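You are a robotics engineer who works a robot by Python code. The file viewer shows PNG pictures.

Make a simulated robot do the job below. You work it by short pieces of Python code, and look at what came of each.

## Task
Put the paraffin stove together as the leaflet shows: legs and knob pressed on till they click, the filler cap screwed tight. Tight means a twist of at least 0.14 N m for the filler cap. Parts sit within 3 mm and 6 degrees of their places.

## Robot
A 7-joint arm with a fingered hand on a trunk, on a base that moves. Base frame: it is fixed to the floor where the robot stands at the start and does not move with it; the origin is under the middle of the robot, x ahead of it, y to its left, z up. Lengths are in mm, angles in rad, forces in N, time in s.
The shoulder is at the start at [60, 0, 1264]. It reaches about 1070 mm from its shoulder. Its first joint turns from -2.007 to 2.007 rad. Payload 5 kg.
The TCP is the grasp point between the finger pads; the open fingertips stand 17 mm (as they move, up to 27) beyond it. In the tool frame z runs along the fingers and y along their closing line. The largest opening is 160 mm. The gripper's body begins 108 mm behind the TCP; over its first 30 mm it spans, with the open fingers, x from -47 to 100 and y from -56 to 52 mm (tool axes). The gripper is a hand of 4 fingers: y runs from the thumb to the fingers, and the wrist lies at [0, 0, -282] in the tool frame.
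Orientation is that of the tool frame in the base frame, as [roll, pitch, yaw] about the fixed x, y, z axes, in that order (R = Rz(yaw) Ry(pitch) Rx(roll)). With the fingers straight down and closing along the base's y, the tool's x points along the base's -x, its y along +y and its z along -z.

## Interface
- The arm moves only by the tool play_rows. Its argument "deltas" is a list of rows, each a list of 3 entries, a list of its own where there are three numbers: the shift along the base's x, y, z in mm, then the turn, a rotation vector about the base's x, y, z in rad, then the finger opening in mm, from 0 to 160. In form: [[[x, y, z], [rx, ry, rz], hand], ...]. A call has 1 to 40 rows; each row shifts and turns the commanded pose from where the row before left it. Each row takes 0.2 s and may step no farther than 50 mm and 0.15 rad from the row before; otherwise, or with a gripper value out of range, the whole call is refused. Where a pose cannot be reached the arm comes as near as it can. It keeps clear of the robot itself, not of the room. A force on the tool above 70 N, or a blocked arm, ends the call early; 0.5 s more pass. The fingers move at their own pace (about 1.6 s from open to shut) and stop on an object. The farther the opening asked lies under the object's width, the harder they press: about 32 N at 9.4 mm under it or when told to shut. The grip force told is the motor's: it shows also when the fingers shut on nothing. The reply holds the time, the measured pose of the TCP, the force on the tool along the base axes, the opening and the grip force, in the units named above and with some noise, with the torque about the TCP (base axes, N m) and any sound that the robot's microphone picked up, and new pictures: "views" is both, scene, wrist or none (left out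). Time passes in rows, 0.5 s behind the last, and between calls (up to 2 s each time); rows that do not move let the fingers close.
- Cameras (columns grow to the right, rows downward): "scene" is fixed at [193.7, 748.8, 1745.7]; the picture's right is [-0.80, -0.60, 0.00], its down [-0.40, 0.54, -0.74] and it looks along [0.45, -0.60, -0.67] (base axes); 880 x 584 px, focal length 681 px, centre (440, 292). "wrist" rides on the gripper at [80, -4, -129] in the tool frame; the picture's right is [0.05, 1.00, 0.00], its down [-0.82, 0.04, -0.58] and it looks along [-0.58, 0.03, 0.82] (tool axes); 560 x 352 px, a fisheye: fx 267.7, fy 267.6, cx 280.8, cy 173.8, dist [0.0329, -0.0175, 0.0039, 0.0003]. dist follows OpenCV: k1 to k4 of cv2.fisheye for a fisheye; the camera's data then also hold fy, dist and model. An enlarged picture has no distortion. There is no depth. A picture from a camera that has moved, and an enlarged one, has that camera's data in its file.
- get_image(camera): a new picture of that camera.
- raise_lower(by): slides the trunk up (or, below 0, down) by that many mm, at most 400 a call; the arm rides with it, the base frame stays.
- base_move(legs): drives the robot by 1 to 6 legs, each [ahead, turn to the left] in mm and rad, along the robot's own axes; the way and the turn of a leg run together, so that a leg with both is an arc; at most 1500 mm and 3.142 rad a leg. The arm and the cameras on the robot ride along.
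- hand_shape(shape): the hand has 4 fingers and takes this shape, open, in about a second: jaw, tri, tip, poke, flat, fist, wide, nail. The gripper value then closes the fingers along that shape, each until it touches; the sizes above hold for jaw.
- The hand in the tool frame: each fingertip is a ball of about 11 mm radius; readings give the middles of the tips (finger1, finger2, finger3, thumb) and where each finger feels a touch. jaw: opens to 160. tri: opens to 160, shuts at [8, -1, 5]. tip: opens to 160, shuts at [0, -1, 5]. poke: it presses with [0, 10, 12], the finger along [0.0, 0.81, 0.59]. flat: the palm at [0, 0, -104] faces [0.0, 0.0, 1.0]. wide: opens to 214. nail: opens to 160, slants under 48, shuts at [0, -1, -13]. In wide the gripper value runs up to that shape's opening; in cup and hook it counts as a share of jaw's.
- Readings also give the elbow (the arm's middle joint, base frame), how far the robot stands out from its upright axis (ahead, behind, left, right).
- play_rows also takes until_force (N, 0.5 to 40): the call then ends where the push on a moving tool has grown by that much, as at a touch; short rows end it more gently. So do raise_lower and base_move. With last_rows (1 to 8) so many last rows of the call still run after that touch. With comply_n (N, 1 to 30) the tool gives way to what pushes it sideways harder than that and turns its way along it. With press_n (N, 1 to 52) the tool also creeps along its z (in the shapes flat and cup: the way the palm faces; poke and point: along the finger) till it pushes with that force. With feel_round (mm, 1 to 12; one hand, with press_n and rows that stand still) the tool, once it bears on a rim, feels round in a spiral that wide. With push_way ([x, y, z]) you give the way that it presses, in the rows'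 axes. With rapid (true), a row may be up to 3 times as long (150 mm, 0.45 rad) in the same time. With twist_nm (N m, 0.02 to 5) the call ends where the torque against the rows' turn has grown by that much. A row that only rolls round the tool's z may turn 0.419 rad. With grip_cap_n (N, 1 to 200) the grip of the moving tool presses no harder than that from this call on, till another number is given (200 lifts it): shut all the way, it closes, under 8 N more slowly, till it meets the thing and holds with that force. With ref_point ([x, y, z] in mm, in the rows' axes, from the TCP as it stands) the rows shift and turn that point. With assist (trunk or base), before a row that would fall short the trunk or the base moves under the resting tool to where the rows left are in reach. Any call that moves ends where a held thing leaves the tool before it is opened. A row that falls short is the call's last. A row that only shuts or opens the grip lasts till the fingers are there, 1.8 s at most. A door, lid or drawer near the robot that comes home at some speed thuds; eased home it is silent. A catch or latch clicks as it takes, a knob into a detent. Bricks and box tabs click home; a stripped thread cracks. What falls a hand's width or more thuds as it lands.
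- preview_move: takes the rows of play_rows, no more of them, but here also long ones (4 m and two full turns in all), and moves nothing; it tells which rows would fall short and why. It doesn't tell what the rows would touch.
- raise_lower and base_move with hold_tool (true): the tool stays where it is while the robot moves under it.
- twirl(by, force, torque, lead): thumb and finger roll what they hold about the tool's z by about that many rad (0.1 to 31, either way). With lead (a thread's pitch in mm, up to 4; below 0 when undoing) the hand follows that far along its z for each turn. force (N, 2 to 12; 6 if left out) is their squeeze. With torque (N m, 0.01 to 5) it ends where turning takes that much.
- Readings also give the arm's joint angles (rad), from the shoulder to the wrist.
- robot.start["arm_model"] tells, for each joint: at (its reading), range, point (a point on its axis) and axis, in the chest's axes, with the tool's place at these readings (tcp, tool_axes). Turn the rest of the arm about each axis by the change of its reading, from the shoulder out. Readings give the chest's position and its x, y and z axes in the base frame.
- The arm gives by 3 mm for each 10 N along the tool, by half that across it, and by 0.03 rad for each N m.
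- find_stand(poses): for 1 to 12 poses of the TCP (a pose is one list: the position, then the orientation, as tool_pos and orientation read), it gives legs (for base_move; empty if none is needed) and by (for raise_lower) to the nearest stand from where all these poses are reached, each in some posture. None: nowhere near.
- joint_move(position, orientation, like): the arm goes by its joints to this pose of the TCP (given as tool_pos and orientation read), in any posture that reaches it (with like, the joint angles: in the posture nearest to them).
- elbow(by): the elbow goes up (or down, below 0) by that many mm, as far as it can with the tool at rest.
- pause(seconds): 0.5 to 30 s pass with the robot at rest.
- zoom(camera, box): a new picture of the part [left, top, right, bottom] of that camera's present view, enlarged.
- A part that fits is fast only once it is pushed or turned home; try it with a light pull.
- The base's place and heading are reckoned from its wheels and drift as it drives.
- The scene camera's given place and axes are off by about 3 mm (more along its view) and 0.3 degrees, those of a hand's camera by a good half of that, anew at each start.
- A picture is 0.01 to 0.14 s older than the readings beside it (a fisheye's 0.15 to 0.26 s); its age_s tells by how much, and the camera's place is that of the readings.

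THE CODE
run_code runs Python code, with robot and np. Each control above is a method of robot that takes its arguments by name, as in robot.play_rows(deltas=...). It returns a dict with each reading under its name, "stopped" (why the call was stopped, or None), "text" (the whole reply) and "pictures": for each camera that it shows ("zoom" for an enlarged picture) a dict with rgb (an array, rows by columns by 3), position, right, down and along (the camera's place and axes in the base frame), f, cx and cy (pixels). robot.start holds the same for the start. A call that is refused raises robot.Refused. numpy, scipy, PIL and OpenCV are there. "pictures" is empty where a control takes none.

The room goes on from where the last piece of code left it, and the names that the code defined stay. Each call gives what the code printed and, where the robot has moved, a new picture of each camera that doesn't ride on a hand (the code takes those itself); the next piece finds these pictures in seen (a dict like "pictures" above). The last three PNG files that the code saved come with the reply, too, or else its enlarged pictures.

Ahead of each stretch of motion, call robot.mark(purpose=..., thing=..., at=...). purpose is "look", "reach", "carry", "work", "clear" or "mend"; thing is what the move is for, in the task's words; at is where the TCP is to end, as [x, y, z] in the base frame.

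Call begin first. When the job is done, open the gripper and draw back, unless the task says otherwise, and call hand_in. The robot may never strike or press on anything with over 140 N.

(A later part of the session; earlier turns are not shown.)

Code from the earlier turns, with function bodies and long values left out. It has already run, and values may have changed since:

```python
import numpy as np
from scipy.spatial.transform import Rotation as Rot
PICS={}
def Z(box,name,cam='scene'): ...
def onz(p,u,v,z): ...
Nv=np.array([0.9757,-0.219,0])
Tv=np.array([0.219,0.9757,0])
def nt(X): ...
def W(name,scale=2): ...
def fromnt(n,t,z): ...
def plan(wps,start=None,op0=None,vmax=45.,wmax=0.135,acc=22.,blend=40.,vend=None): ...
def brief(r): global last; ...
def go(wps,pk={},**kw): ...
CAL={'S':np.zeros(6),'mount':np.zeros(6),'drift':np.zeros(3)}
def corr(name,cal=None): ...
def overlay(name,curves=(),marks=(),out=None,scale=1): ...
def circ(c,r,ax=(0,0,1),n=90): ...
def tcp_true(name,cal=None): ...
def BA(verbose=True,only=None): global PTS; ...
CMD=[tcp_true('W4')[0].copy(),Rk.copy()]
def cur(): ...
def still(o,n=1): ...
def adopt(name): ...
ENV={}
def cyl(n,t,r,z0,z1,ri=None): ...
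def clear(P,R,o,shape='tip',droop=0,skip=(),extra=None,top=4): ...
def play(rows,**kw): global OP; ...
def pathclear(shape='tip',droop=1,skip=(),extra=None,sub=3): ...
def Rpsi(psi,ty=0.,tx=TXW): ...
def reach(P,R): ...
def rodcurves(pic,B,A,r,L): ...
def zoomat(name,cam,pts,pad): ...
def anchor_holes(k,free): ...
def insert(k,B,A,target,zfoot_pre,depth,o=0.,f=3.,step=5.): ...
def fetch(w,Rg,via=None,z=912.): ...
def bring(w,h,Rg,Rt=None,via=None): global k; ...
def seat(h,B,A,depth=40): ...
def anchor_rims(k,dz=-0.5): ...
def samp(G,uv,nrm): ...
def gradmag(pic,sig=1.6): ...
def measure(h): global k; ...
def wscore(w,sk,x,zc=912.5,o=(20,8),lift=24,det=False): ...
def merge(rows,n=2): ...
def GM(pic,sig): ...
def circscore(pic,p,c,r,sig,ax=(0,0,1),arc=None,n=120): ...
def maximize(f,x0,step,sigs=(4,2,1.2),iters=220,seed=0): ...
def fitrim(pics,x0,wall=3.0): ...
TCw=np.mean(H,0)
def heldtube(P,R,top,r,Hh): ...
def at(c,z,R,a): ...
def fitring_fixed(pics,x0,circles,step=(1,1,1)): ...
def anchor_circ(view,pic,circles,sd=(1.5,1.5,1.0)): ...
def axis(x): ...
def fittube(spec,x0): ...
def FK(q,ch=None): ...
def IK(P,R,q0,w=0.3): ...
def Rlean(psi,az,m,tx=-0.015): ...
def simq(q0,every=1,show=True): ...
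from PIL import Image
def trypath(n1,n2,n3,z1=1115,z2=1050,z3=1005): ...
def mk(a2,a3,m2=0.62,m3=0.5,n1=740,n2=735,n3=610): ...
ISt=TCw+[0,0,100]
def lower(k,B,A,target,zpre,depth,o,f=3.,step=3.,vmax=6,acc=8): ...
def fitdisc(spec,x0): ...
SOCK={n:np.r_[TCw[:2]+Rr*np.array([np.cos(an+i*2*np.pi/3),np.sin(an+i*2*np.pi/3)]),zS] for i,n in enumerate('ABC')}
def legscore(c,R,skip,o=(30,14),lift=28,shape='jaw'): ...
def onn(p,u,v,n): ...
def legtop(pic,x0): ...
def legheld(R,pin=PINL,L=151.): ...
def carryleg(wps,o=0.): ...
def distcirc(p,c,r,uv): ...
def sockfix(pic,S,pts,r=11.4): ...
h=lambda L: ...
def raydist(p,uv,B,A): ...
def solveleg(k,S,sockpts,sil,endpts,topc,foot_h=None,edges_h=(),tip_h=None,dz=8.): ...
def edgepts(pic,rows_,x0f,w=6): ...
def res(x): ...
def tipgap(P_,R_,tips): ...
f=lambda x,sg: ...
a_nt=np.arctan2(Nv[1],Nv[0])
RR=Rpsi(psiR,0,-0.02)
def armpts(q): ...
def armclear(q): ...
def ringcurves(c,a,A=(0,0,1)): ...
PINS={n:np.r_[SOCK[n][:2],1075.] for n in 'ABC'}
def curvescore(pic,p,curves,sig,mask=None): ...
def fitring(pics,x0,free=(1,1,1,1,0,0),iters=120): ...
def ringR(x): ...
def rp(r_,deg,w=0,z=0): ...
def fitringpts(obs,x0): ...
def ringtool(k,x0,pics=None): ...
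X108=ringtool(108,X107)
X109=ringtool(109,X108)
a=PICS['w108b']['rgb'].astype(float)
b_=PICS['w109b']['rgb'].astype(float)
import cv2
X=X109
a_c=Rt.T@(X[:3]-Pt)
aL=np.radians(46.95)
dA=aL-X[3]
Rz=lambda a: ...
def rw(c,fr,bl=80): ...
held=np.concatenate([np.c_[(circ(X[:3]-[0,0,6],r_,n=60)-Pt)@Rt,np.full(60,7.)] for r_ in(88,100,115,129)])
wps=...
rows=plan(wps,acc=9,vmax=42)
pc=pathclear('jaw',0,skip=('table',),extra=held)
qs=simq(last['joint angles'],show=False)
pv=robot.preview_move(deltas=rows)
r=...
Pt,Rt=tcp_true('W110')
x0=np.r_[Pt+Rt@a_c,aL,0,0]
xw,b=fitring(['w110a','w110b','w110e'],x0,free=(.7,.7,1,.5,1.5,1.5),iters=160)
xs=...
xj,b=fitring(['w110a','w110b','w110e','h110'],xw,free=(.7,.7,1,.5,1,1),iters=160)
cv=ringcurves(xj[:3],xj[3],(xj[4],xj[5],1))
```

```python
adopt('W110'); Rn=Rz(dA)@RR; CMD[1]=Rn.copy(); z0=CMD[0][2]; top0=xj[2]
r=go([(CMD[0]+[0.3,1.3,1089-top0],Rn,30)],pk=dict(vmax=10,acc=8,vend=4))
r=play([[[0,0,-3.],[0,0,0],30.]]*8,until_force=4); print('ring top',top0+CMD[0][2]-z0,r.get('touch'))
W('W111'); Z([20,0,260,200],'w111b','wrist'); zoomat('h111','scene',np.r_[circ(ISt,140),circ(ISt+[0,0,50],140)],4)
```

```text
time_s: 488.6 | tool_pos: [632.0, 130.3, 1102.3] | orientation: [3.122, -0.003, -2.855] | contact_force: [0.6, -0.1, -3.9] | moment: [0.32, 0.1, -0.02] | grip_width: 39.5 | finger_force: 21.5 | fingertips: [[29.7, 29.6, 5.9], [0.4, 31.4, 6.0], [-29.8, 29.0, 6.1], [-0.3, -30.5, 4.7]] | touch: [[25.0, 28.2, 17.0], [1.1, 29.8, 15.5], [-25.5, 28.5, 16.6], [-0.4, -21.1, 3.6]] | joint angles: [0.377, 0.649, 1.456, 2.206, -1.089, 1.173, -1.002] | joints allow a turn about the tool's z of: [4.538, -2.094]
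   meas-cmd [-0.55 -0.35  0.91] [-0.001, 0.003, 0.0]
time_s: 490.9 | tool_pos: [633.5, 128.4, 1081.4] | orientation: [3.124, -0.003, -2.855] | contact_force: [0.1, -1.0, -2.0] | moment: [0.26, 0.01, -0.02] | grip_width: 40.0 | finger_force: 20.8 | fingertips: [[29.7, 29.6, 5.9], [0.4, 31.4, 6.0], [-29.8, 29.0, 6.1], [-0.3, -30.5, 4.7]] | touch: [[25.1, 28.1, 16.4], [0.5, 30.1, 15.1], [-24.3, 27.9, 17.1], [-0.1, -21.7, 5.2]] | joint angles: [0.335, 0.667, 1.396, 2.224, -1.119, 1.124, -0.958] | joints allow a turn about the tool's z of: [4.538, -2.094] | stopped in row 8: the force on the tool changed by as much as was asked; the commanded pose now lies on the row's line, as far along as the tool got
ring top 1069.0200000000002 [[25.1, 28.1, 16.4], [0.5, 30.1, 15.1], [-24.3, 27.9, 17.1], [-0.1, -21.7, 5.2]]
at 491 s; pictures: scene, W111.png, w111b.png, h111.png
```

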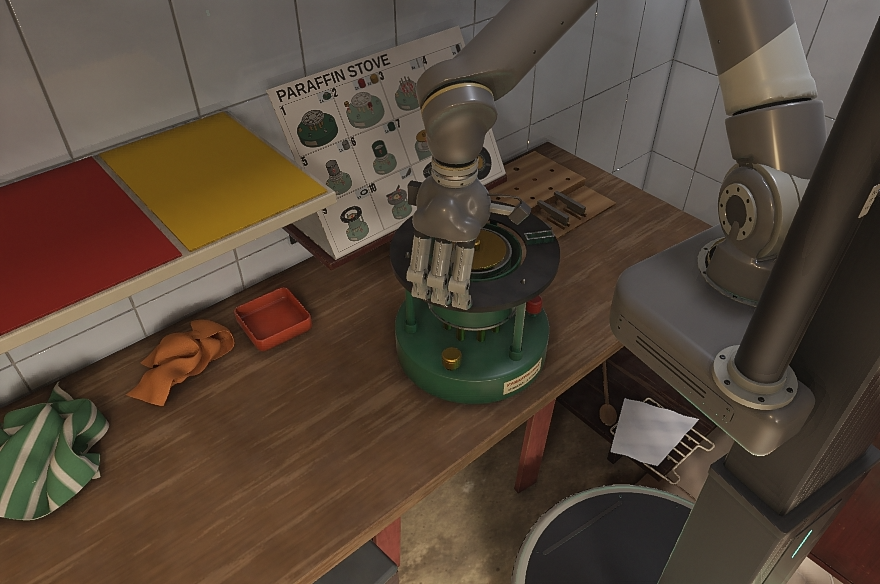

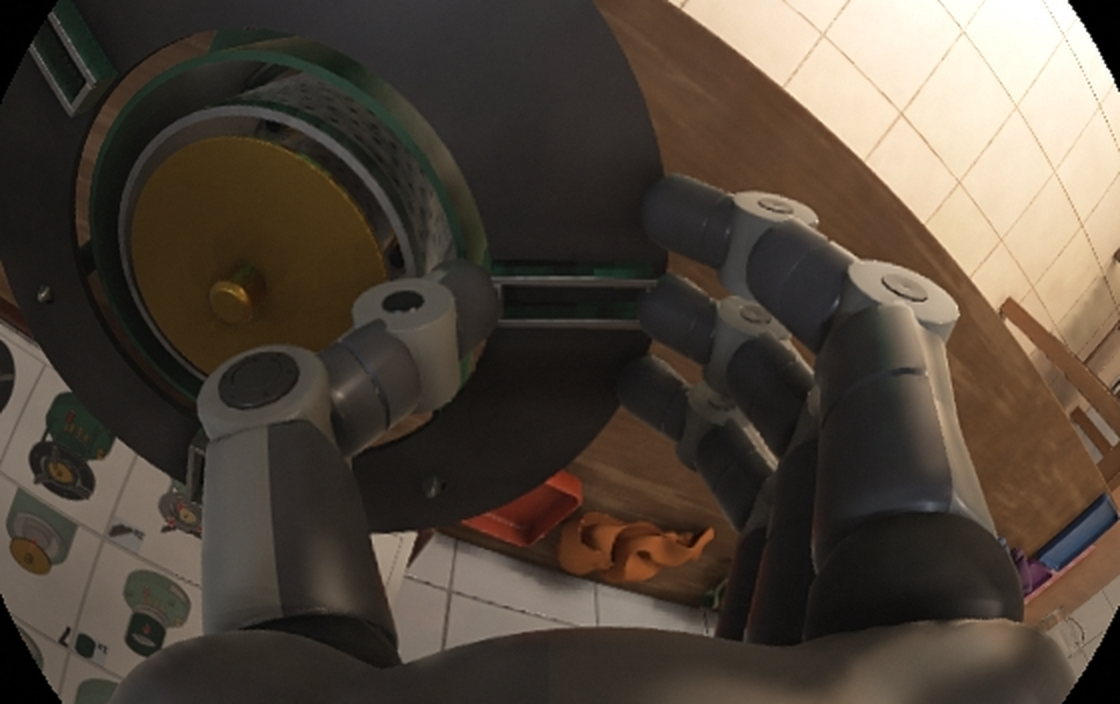

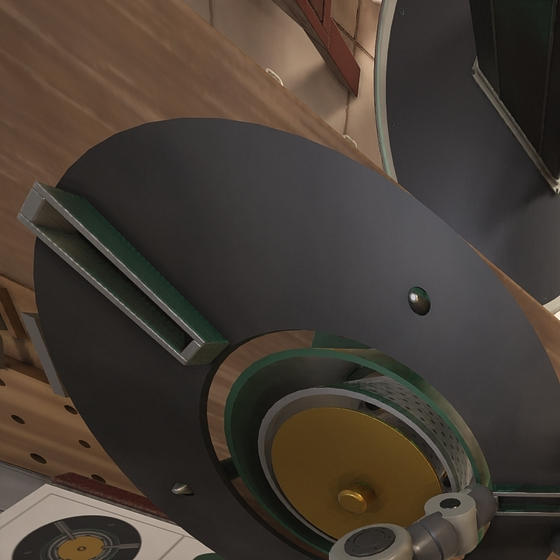

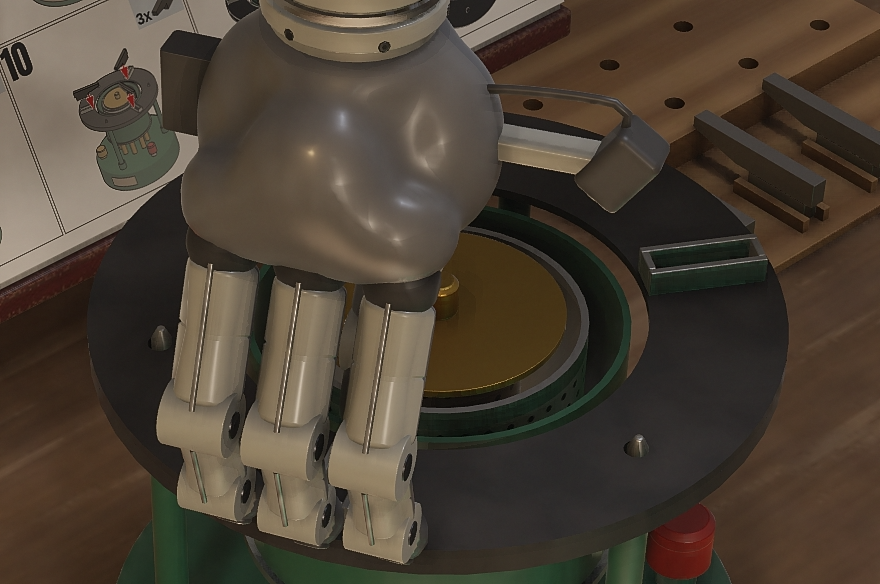

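```python
def ont(p,u,v,t):
    X0=onz(p,u,v,1500.); X1=onz(p,u,v,800.); a,b=nt(X0)[1],nt(X1)[1]; return nt(X0+(X1-X0)*(t-a)/(b-a))
p=corr('h100')
for nm,uv in(('tip top',(609,172)),('tip bot',(608,196)),('taper end',(717,287)),('heel top',(849,319)),('heel bot',(846,362)),('tab heel top',(836,357)),('tab heel low',(833,386)),('tab tip low',(718,305))):
    print(nm,ont(p,*uv,-161.7).round(1))
print({k_:nt(v).round(1).tolist() for k_,v in PTS.items() if k_[0]=='s'})
Z([505,185,600,250],'h112')
im=Image.fromarray(PICS['h100']['rgb'][140:440,580:880]).resize((900,900),Image.LANCZOS); im.save('crop.png')
Z([0,170,90,260],'w111c','wrist')
```

```text
tip top [ 847.4 -161.7  874.1]
tip bot [ 847.  -161.7  866.6]
taper end [ 806.6 -161.7  859.4]
heel top [ 762.1 -161.7  874.1]
heel bot [ 761.3 -161.7  860.9]
tab heel top [ 764.7 -161.7  860.5]
tab heel low [ 764.5 -161.7  851.3]
tab tip low [ 805.6 -161.7  854.1]
{'s0a': [848.7, -281.8, 873.4], 's0b': [848.1, -272.0, 873.2], 's1a': [848.7, -226.6, 873.6], 's1b': [847.9, -216.8, 873.6], 's2a': [848.3, -171.7, 873.3], 's2b': [847.6, -161.7, 873.8], 's1c': [762.8, -227.4, 873.3], 's1d': [762.1, -217.7, 873.2], 's2c': [762.6, -172.0, 873.2], 's2d': [761.7, -162.5, 873.2], 'sockC': [692.5, 80.8, 921.7], 'stem': [583.3, 78.7, 931.3], 'sockB': [530.7, 174.2, 922.6], 'sockA': [695.2, 266.5, 922.6], 'spreader': [546.2, -39.7, 862.9]}
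at 491 s; pictures: h112.png, crop.png, w111c.png
```

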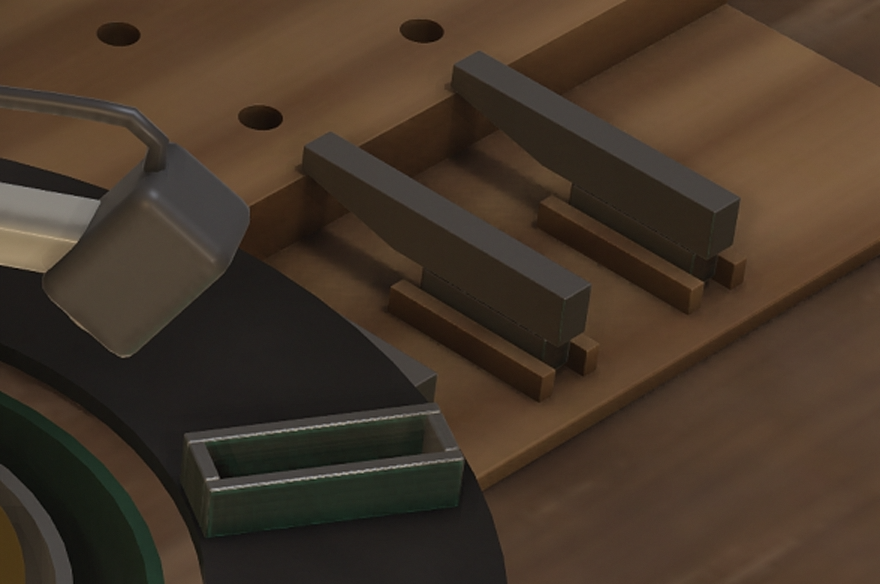

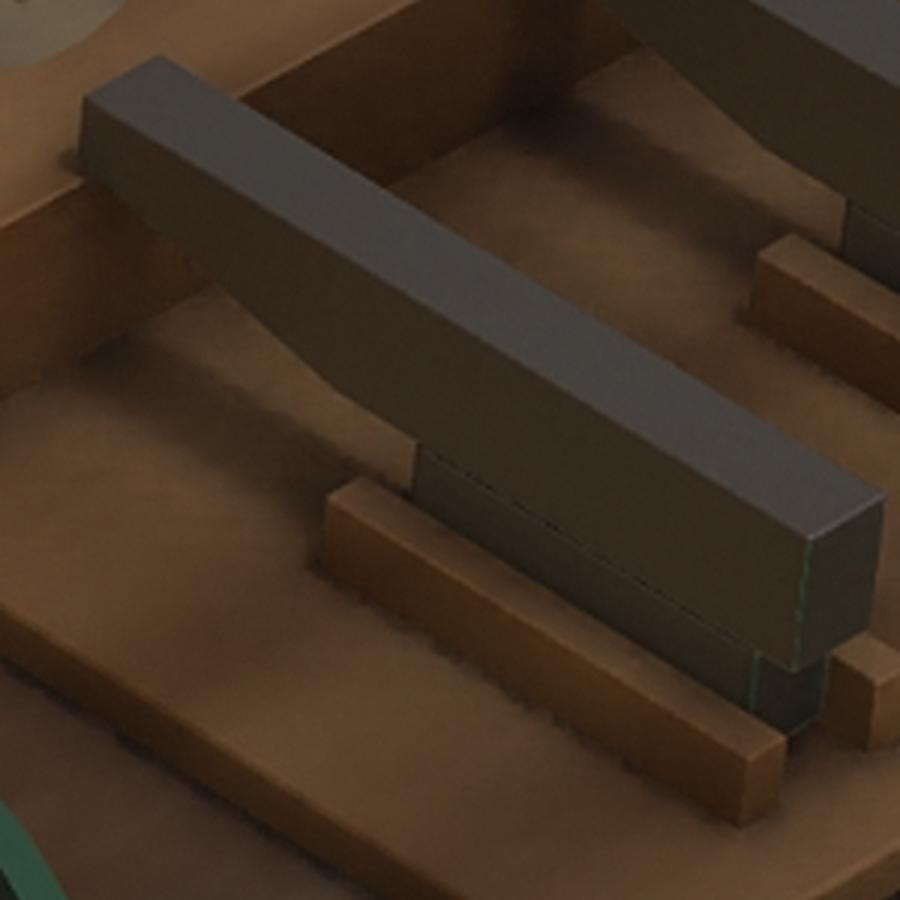

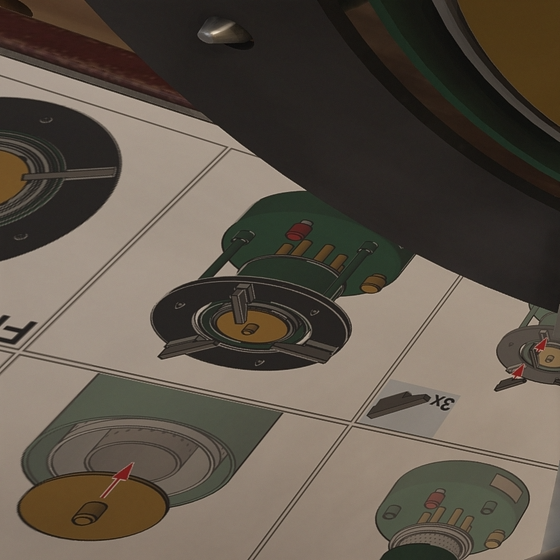

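```python
ENV['ringS']=cyl(638.8,174.5,135.5,1055,1067.5,82)
BOXA=[aL+np.pi/3+i*2*np.pi/3 for i in range(3)]
for i,a in enumerate(BOXA):
    for j,r_ in enumerate((91,106,122)):
        c=nt(TCw+r_*np.array([np.cos(a),np.sin(a),0])); ENV['box%d_%d'%(i,j)]=cyl(c[0],c[1],9,1067,1077.5)
for n in 'ABC': ENV['leg'+n]=cyl(*nt(SOCK[n])[:2],5,905,1076)
RS=Rpsi(np.pi/2,0,-0.07); PINS_=np.array([0,0.5,4.7])
GS=fromnt(798,-166.8,867.)-RS@PINS_
print(clear(GS,RS,26,'jaw',skip=('sup2',),top=6),clear(GS+[0,0,35],RS,26,'jaw',skip=('sup2',),top=3),clear(GS+[0,0,80],RS,26,'jaw',skip=('sup2',),top=3))
P,R=cur()
wps=[(P+[0,0,45],R,56,20),(fromnt(690,-20,1125),Rpsi(1.75,0,-0.05),40,90),(GS+[0,0,120]-Nv*25-Tv*10,RS,28,50),(GS+[0,0,32],RS,26)]
rows=plan(wps,op0=54,acc=18); pc=pathclear('jaw',0); print(len(rows),pc,[round(reach(*p[:2])) for p in plan.poses]); qs=simq(last['joint angles'],every=4); print(min(armclear(q) for q in qs))
print(robot.preview_move(deltas=rows)['text'][:100])
```

```text
[(4.3, 'sup1', 'th'), (7.1, 'leaflet', 'palm'), (7.6, 'block', 'f3tip'), (8.3, 'rail2', 'f2tip'), (10.4, 'lowtray', 'thtip'), (11.8, 'shelf', 'palm')] [(2.1, 'leaflet', 'f3'), (10.0, 'shelf', 'f3'), (26.6, 'sup1', 'thtip')] [(4.8, 'leaflet', 'f3'), (10.5, 'shelf', 'f3'), (66.0, 'sup1', 'thtip')]
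17 [(-0.4, 1, 'box0_2', 'f2tip'), (2.3, 1, 'ringS', 'f2tip'), (2.8, 17, 'leaflet', 'f3'), (4.3, 1, 'outerS', 'thtip'), (6.7, 1, 'box0_0', 'thtip')] [415, 418, 425, 416, 408, 404, 405, 411, 422, 435, 450, 467, 487, 509, 531, 544, 553, 556]
4 [0.71, 0.64, 1.6, 2.25, -1.06, 1.22, -1.14] 0.0 408
8 [1.11, 0.71, 1.56, 2.2, -1.13, 1.27, -1.4] 0.0 422
12 [1.1, 0.89, 1.24, 2.0, -1.27, 1.21, -1.51] 0.0 487
16 [0.95, 1.14, 1.0, 1.77, -1.41, 1.1, -1.46] 0.0 553
(80, 'leaflet')
every row is in reach
fingertips at the last pose, as now bent (base frame): [[719.0, -304.0, 900.0]
at 491 s; pictures: scene
```

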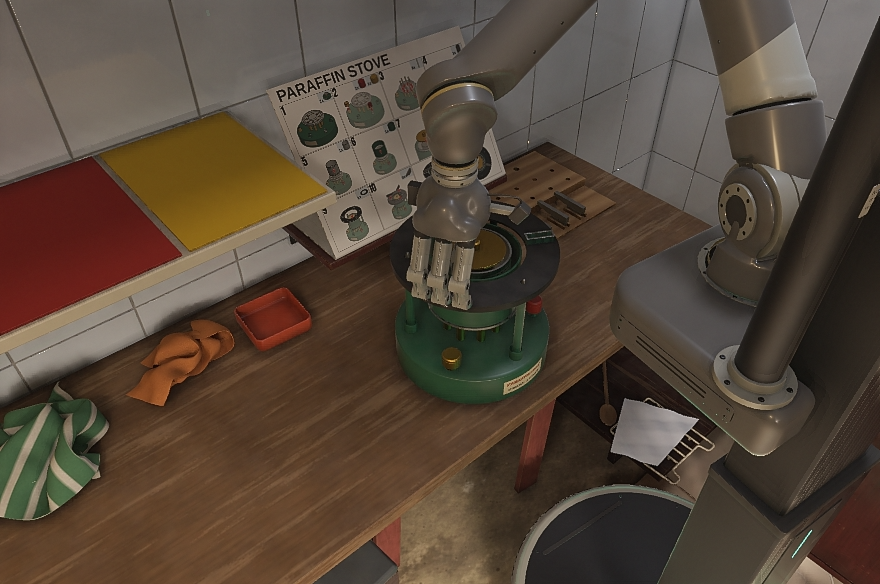

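```python
ST={0:-277.,1:-221.8,2:-166.8}
for i,psi,sk in((0,1,('sup0',)),(1,1,('sup0','sup1')),(2,-1,('sup0','sup1','sup2'))):
    R_=Rpsi(psi*np.pi/2,0,-0.07); G_=fromnt(798,ST[i],867.)-R_@PINS_
    print(i,clear(G_,R_,24,'jaw',skip=sk,top=4),clear(G_+[0,0,35],R_,24,'jaw',skip=sk,top=1),clear(G_+[0,0,80],R_,24,'jaw',skip=sk,top=1))
GS=fromnt(798,ST[0],867.)-RS@PINS_
wps=[(P+[0,0,45],R,56,20),(fromnt(690,-40,1125),Rpsi(1.75,0,-0.05),40,90),(GS+[0,0,115]-Nv*10,RS,26,50),(GS+[0,0,32],RS,24)]
rows=plan(wps,op0=54,acc=18); pc=pathclear('jaw',0); print(len(rows),pc); qs=simq(last['joint angles'],every=6); print(min(armclear(q) for q in qs))
print(robot.preview_move(deltas=rows)['text'][:100])
```

```text
0 [(5.3, 'sup1', 'f1'), (7.6, 'block', 'f3tip'), (7.7, 'rail0', 'f2tip'), (10.6, 'lowtray', 'thtip')] [(29.3, 'block', 'f3tip')] [(68.2, 'sup1', 'f1tip')]
1 [(5.2, 'sup2', 'f1'), (7.6, 'block', 'f3tip'), (7.7, 'rail1', 'f2tip'), (10.6, 'lowtray', 'thtip')] [(29.3, 'block', 'f3tip')] [(41.4, 'leaflet', 'f3')]
2 [(2.4, 'shelf', 'palm'), (2.7, 'leaflet', 'palm'), (7.6, 'block', 'f1tip'), (7.8, 'rail2', 'f3tip')] [(11.4, 'leaflet', 'cam')] [(12.6, 'leaflet', 'cam')]
19 [(-0.4, 1, 'box0_2', 'f2tip'), (2.2, 1, 'ringS', 'f2tip'), (4.3, 1, 'outerS', 'thtip'), (6.7, 1, 'box0_0', 'thtip'), (19.6, 19, 'sup0', 'f3tip')]
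6 [0.96, 0.67, 1.63, 2.26, -1.09, 1.24, -1.27] 0.0 402
12 [1.19, 0.85, 1.31, 2.01, -1.25, 1.27, -1.62] 0.0 482
18 [1.05, 1.2, 0.99, 1.59, -1.39, 1.19, -1.76] 0.0 601
(117, 'leaflet')
every row is in reach
fingertips at the last pose, as now bent (base frame): [[695.0, -411.0, 899.0]
at 491 s; pictures: scene
```

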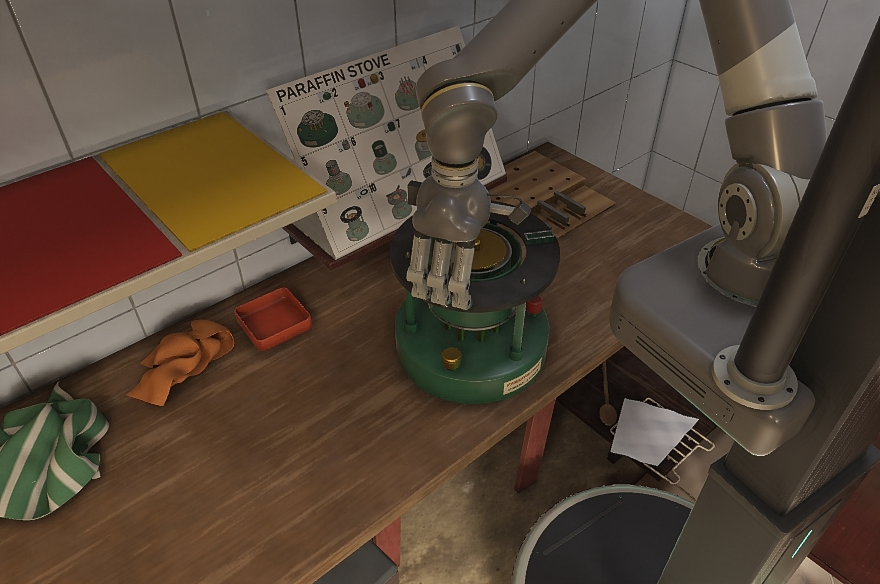

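```python
robot.mark(purpose='clear',thing='top ring',at=list(map(float,P+[0,0,45])))
uo=R[:,1]*[1,1,0]
r=play([[list(map(float,uo*0.5)),[0,0,0],46.],[list(map(float,uo*1.2)),[0,0,0],50.],[list(map(float,uo*1.3)),[0,0,0],54.]]+still(54)); print(r.get('touch'))
zoomat('h113','scene',np.r_[circ(ISt,140),circ(ISt+[0,0,50],140)],4)
if np.linalg.norm(r['contact_force'])<3:
    P,R=cur(); wps[0]=(P+[0,0,45],R,56,20)
    robot.mark(purpose='reach',thing='pan support',at=list(map(float,GS)))
    r=go(wps,pk=dict(acc=16))
    W('W114'); Z([190,40,370,220],'w114a','wrist'); CAL['w114']=np.array([0,.8,-.5,0,0,0])
    zoomat('h114','scene',np.r_[circ(ISt,140),circ(ISt+[0,0,50],140)],4)
```

```text
time_s: 492.6 | tool_pos: [630.1, 132.3, 1080.1] | orientation: [3.124, -0.003, -2.855] | contact_force: [0.1, 0.0, 0.0] | moment: [0.02, 0.0, 0.02] | grip_width: 54.7 | finger_force: 0.1 | fingertips: [[30.6, 37.6, 6.9], [0.2, 37.0, 5.7], [-30.2, 37.4, 6.2], [0.0, -40.4, 4.3]] | joint angles: [0.326, 0.667, 1.396, 2.224, -1.117, 1.124, -0.949] | joints allow a turn about the tool's z of: [4.538, -2.094]
   meas-cmd [-1.6  -1.23 -1.31] [-0.003, 0.002, 0.0]
None
time_s: 496.9 | tool_pos: [718.4, -447.5, 904.3] | orientation: [3.075, -0.002, 2.923] | contact_force: [1.0, 0.4, 0.3] | moment: [-0.03, 0.04, 0.0] | grip_width: 26.0 | finger_force: 0.1 | fingertips: [[30.6, 23.1, 5.4], [0.1, 22.5, 5.8], [-30.1, 23.0, 5.9], [-0.1, -23.3, 3.7]] | joint angles: [1.028, 1.199, 0.965, 1.583, -1.375, 1.173, -1.761] | joints allow a turn about the tool's z of: [6.283, -1.222]
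   meas-cmd [ 0.64 -1.66  0.65] [-0.003, 0.003, 0.002]
at 497 s; pictures: scene, W114.png, w114a.png, h114.png
```

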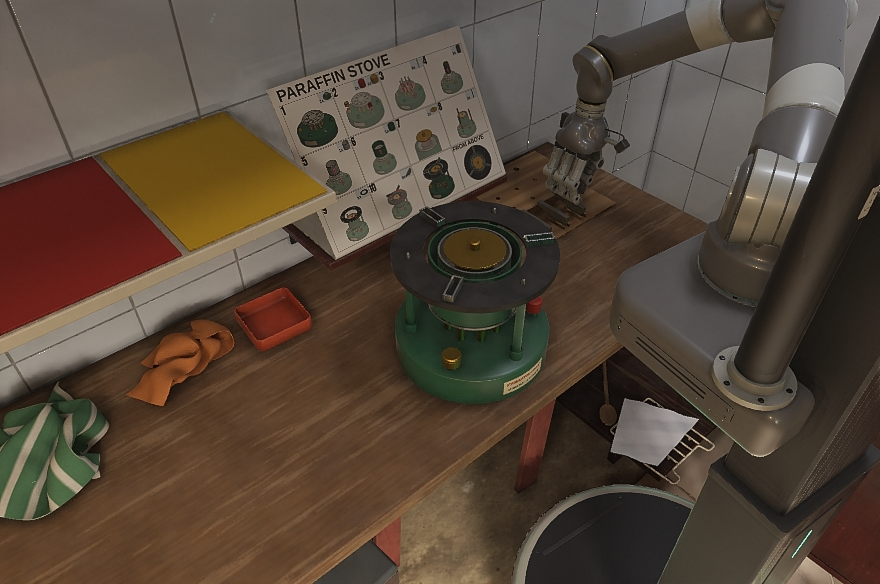

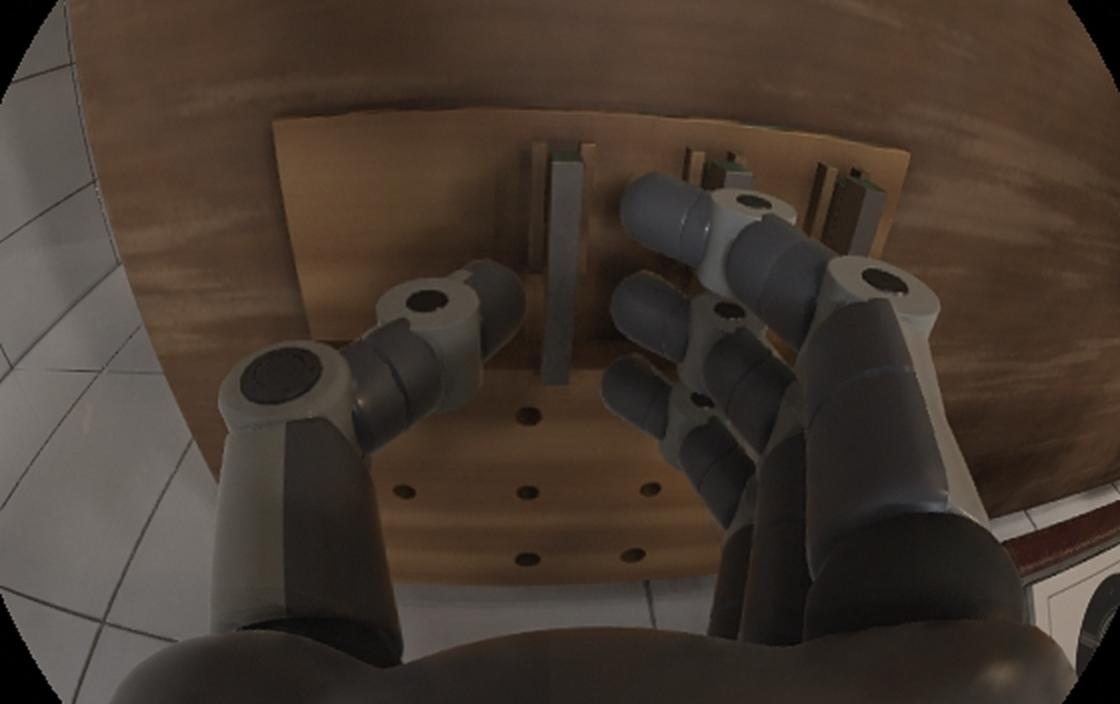

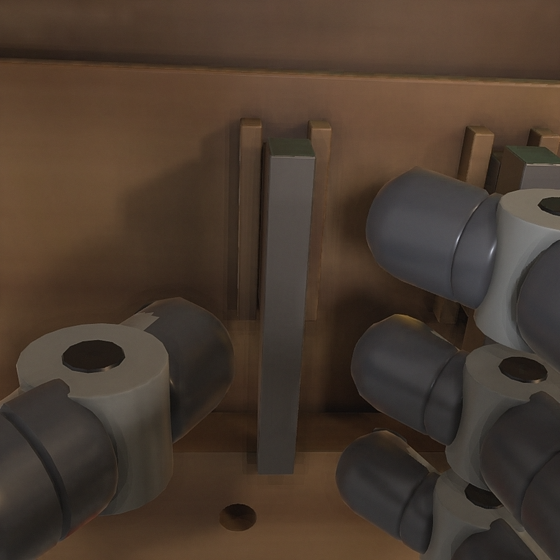

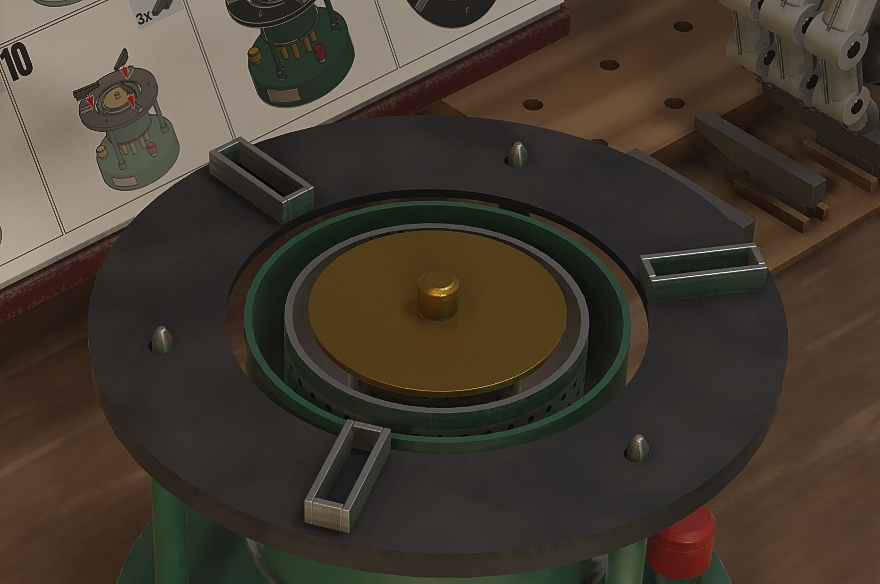

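```python
XR,b=fitring(['h114'],np.r_[TCw[:2],1067.5,aL,0,0],free=(.7,.7,1,.5,.6,.6),iters=200); print(XR[:3]-ISt,(XR[3:]-[aL,0,0]).round(4).tolist(),b)
XR2,b=fitring(['h114'],np.r_[TCw[:2],1067.5,aL,0,0],free=(.7,.7,0,.5,0,0),iters=200); print(XR2[:3]-ISt,(XR2[3:]-[aL,0,0]).round(4).tolist(),b)
overlay('h114',ringcurves(XR[:3],XR[3],(XR[4],XR[5],1)))
pw=corr('w114a'); Q=np.array([nt(onz(pw,*q,873.6)) for q in[(269,155),(315,156),(258,473),(294,474)]]); print(Q)
def supR(x): return Rot.from_rotvec([0,0,x[3]]).as_matrix()@Rot.from_rotvec([0,x[4],0]).as_matrix()@Rot.from_rotvec([x[5],0,0]).as_matrix()
def poly(cs,step=1.5):
    cs=np.array(cs+[cs[0]],float); return np.concatenate([np.linspace(cs[j],cs[j+1],max(2,int(np.linalg.norm(cs[j+1]-cs[j])/step)),endpoint=False) for j in range(len(cs)-1)])
def supcurves(x,parts=('top',)):
    """origin: middle of the top face above the tab's middle; x toward the tip"""
    D={'top':[[-24,-5,0],[62,-5,0],[62,5,0],[-24,5,0]],'heel':[[-24,-5,0],[-24,5,0],[-24,5,-14],[-24,-5,-14]],
       'L':[[-24,5,0],[62,5,0],[62,5,-7],[29,5,-14],[-24,5,-14]],'R':[[-24,-5,0],[62,-5,0],[62,-5,-7],[29,-5,-14],[-24,-5,-14]],
       'tabL':[[-20,4.5,-14],[20,4.5,-14],[20,4.5,-28],[-20,4.5,-28]],'tabR':[[-20,-4.5,-14],[20,-4.5,-14],[20,-4.5,-28],[-20,-4.5,-28]]}
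    return [x[:3]+poly(D[k_])@supR(x).T for k_ in parts]
def fitsup(spec,x0,free=(1,1,1,1,0,0),iters=150):
    ps={q:corr(q) for q,_ in spec}
    f=lambda x,sg: sum(curvescore(q,ps[q],supcurves(x,pt),sg) for q,pt in spec)
    return maximize(f,x0,np.array([.7,.7,.7,.008,.008,.02])*free,iters=iters,sigs=(3,1.6,1.))
x,b=fitsup([('w114a',('top','heel'))],np.r_[fromnt(Q[:2,0].mean()+24,Q[:,1].mean(),873.6),a_nt,0,0]); print(nt(x[:3]),x[3]-a_nt,b); XS=x.copy()
overlay('w114a',supcurves(x,('top','heel')),scale=2)
```

```text
[0.18 0.5  1.82] [0.0011, -0.0014, -0.0012] 0.5352848878523365
[-0.25  1.09  2.35] [-0.0, 0.0, 0.0] 0.533134254200637
[[ 764.14 -280.13  873.6 ]
 [ 764.01 -270.42  873.6 ]
 [ 850.05 -279.62  873.6 ]
 [ 850.4  -269.59  873.6 ]]
[ 787.42 -275.73  875.92] 0.007372989836760158 0.36585691214870214
at 497 s; pictures: h114_o.png, w114a_o.png
```

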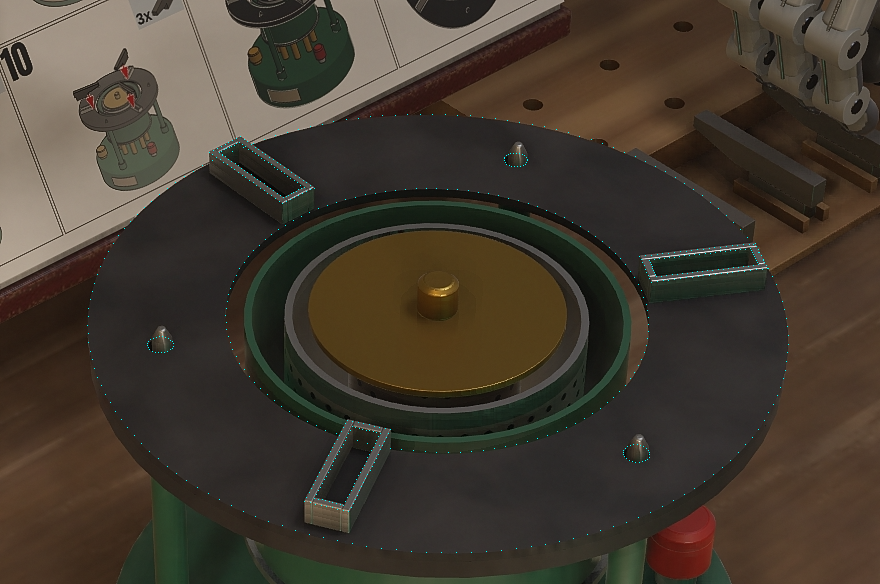

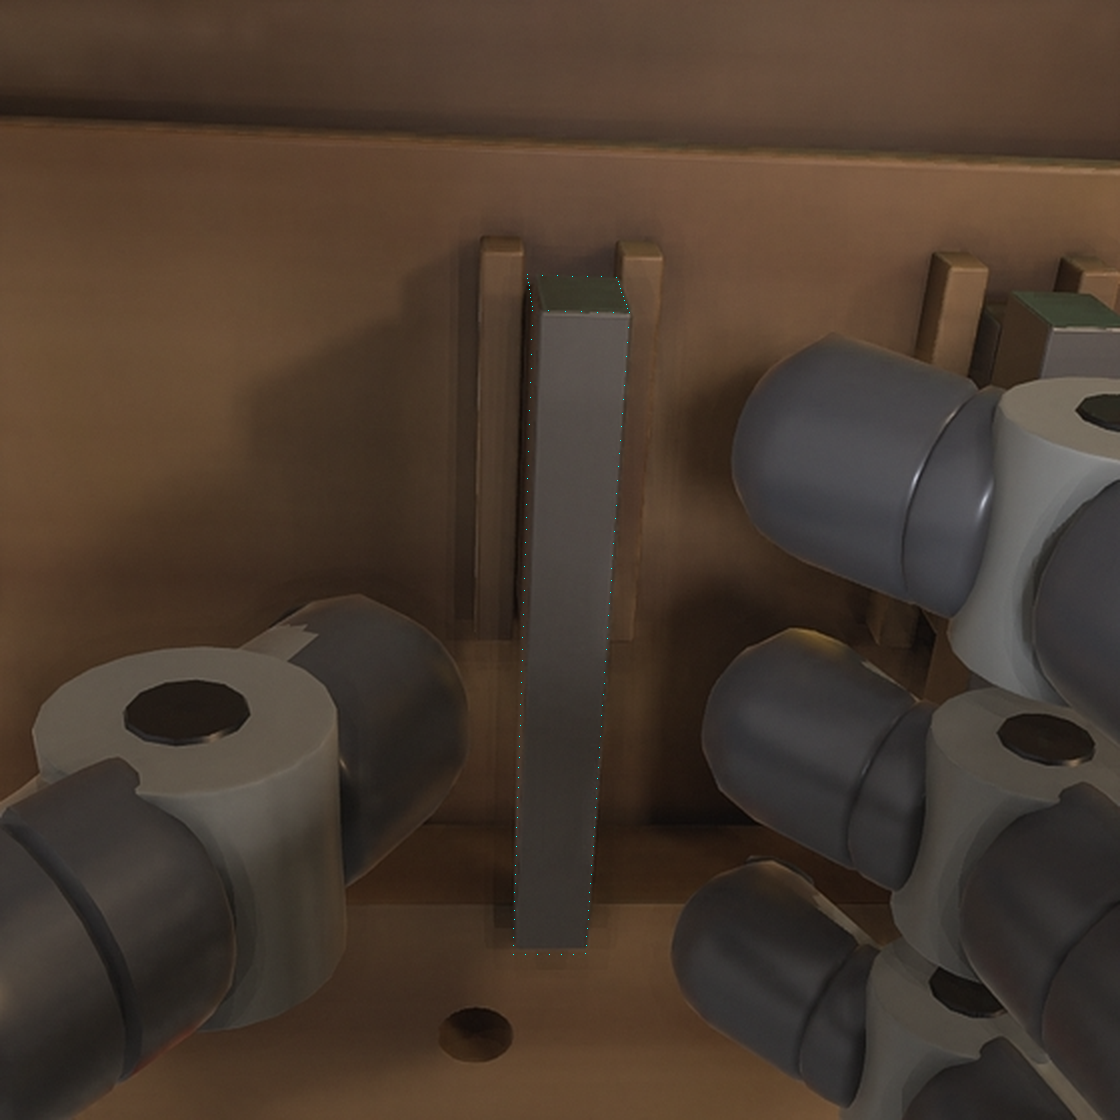

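```python
def grabsup(k,Q,R_,psi_sign=1):
    ang=np.arctan2(Q[2:,1].mean()-Q[:2,1].mean(),Q[2:,0].mean()-Q[:2,0].mean())
    c=fromnt(Q[:2,0].mean()+36,Q[:2,1].mean()+36*np.tan(ang),867.3); Rg=Rz(ang)@R_
    adopt('W%d'%k); CMD[1]=R_.copy(); G=c-Rg@PINS_
    r=go([(G,Rg,23)],pk=dict(vmax=12,acc=8),until_force=4)
    if r['stopped']: return r
    r=play(still(13)+still(0,3),grip_cap_n=12); print(r.get('touch'))
    return r
r=grabsup(114,Q,RS)
W('W115'); Z([190,40,370,220],'w115a','wrist'); CAL['w115']=CAL['w114'].copy(); Z([525,170,600,235],'h115')
```

```text
time_s: 498.8 | tool_pos: [717.5, -446.7, 873.3] | orientation: [3.075, -0.002, 2.923] | contact_force: [-0.1, 0.9, 0.2] | moment: [0.01, 0.03, 0.01] | grip_width: 24.0 | finger_force: 0.0 | fingertips: [[29.8, 22.2, 6.7], [0.7, 21.8, 5.9], [-29.4, 22.0, 5.9], [-0.5, -24.5, 4.4]] | joint angles: [1.018, 1.262, 0.946, 1.566, -1.422, 1.14, -1.73] | joints allow a turn about the tool's z of: [6.283, -1.222]
   meas-cmd [-2.74 -2.36  1.35] [-0.003, 0.003, -0.006]
time_s: 500.7 | tool_pos: [717.7, -446.7, 873.0] | orientation: [3.075, -0.002, 2.923] | contact_force: [-0.6, 0.5, -0.3] | mean force: [0.03, 0.05, 0.19] | moment: [0.01, 0.03, 0.0] | grip_width: 5.7 | finger_force: 12.2 | fingertips: [[30.0, 13.1, 6.6], [-0.6, 13.5, 7.5], [-30.0, 13.7, 7.1], [-0.2, -14.8, 3.9]] | touch: [[29.7, 5.3, 5.8], [-0.4, 5.0, 6.9], [-29.0, 5.0, 5.0], [0.8, -4.5, 5.5]] | joint angles: [1.016, 1.262, 0.946, 1.566, -1.422, 1.14, -1.73] | joints allow a turn about the tool's z of: [6.283, -1.222]
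   meas-cmd [-2.54 -2.36  1.05] [-0.003, 0.003, -0.006]
[[29.7, 5.3, 5.8], [-0.4, 5.0, 6.9], [-29.0, 5.0, 5.0], [0.8, -4.5, 5.5]]
at 501 s; pictures: scene, W115.png, w115a.png, h115.png
```

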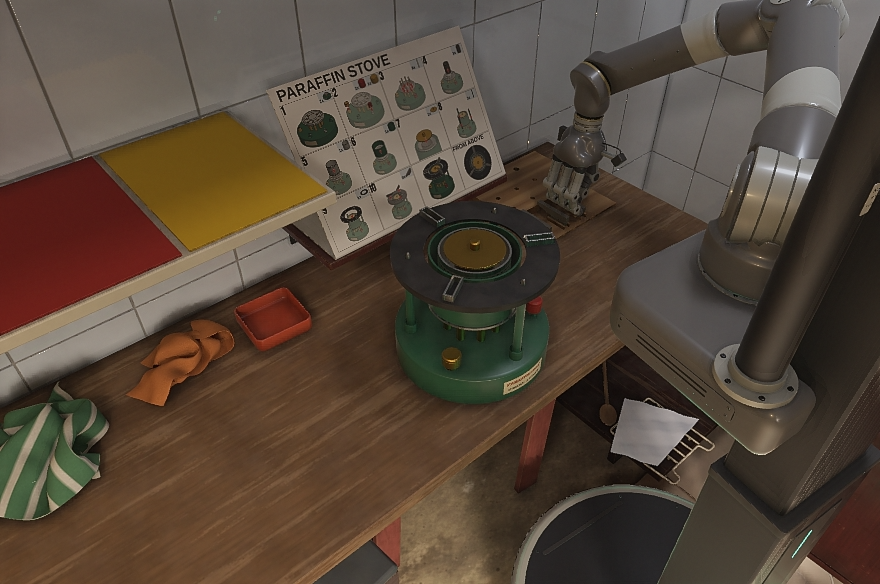

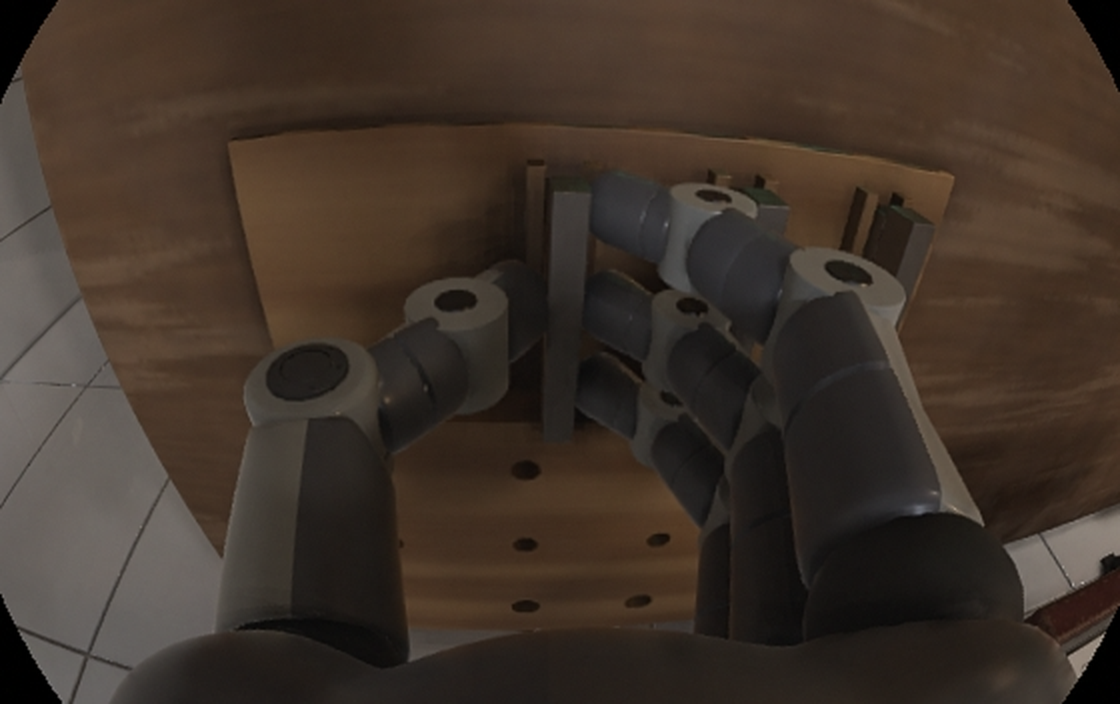

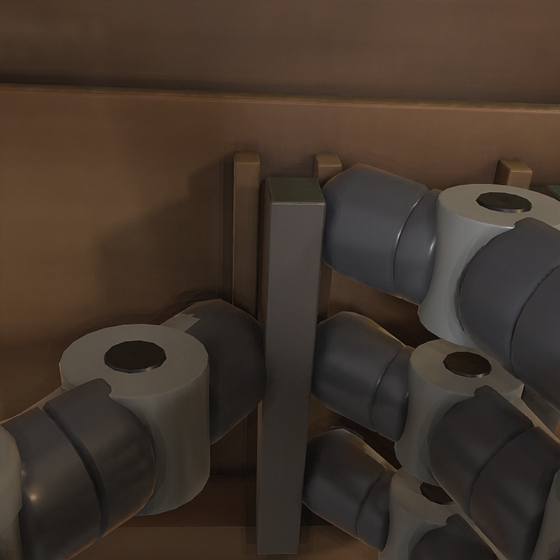

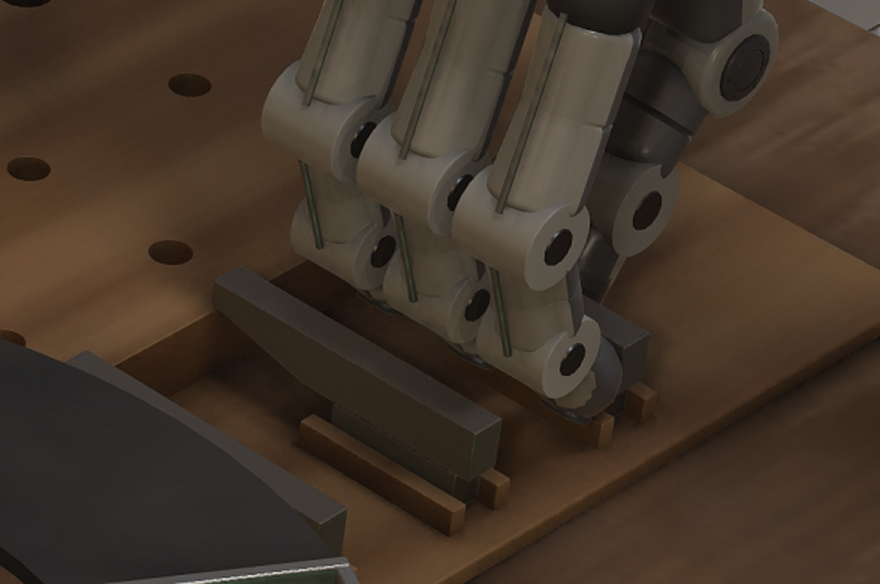

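```python
def suppose(k,pts,z=873.6):
    p=corr('w%da'%k); Q=np.array([onz(p,*q,z) for q in pts]); d=Q[2:].mean(0)-Q[:2].mean(0); L=np.linalg.norm(d); d/=L
    print('length',round(L,1)); return np.r_[Q[:2].mean(0)+24*d,np.arctan2(d[1],d[0]),0,0]
def slot(i,z): a=XR[3]+np.pi/3+i*2*np.pi/3; return np.r_[XR[:2]+106.6*np.array([np.cos(a),np.sin(a)]),z],a+np.pi
def wrap(a): return (a+np.pi)%(2*np.pi)-np.pi
def supheld(a_o,R_o): return np.array([np.r_[a_o+R_o@[x_,0,z_],5] for x_ in np.linspace(-19,57,12) for z_ in((-5,-14,-23) if x_<17 else (-5,))])
x=suppose(115,[(269,204),(324,206),(256,554),(298,555)]); Pt,Rt=tcp_true('W115'); a_o=Rt.T@(x[:3]-Pt); R_o=Rt.T@supR(x); print(a_o)
P,R=cur(); ENV.pop('sup0')
c,az=slot(0,1112.); dA=wrap(az-x[3]); Rn=Rz(dA)@R; Ph=c-Rz(dA)@Rt@a_o
wps=[(P+[0,0,60],R,0,25),(fromnt(735,-150,1120),Rz(dA*.35)@R,0,110),(fromnt(620,150,1150),Rz(dA*.9)@R,0,60),(Ph+[0,0,14],Rn,0,10),(Ph,Rn,0)]
rows=plan(wps,acc=12,vend=8); pc=pathclear('jaw',0,skip=('lowtray','rail0','table','block'),extra=supheld(a_o,R_o)); print(len(rows),pc,[round(reach(*p[:2])) for p in plan.poses]); qs=simq(last['joint angles'],show=False); print(qs[-1].round(2))
pv=robot.preview_move(deltas=rows); print(pv['text'][:100])
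if 'every row' in pv['text'] and pc[0][0]>4:
    robot.mark(purpose='carry',thing='pan support',at=list(map(float,Ph-[0,0,17])))
    r=play(rows); print(r.get('touch'))
    W('W116'); Z([190,50,370,230],'w116a','wrist'); Z([140,120,420,330],'w116c','wrist'); Z([425,240,490,315],'h116')
```

```text
length 85.9
[11.36  0.59 -1.85]
21 [(6.5, 21, 'box0_0', 'held'), (6.5, 21, 'box0_1', 'held'), (6.5, 21, 'box0_2', 'held'), (12.5, 1, 'sup1', 'f3'), (23.8, 1, 'rail1', 'f2tip')] [608, 607, 605, 599, 579, 555, 535, 515, 494, 471, 449, 428, 410, 397, 390, 387, 389, 394, 400, 406, 404, 403]
[ 0.36  0.33  1.31  2.26 -0.73  0.91  0.39]
every row is in reach
fingertips at the last pose, as now bent (base frame): [[637.0, 153.0, 1105.0]
time_s: 505.6 | tool_pos: [633.5, 120.9, 1110.1] | orientation: [3.068, -0.004, 1.867] | contact_force: [0.2, 0.4, -0.4] | moment: [-0.01, 0.0, 0.0] | grip_width: 5.4 | finger_force: 12.4 | fingertips: [[30.0, 13.1, 6.6], [-0.2, 13.5, 6.2], [-29.6, 12.9, 7.2], [-0.2, -14.8, 3.9]] | touch: [[30.6, 5.6, 6.0], [0.2, 4.5, 6.6], [-30.8, 5.1, 5.6], [-0.9, -4.2, 5.0]] | joint angles: [0.375, 0.307, 1.314, 2.267, -0.695, 0.901, 0.358] | joints allow a turn about the tool's z of: [2.967, -3.665]
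   meas-cmd [-0.2  -1.2  -0.01] [0.005, -0.002, -0.0]
[[30.6, 5.6, 6.0], [0.2, 4.5, 6.6], [-30.8, 5.1, 5.6], [-0.9, -4.2, 5.0]]
at 506 s; pictures: scene, w116a.png, w116c.png, h116.png
```

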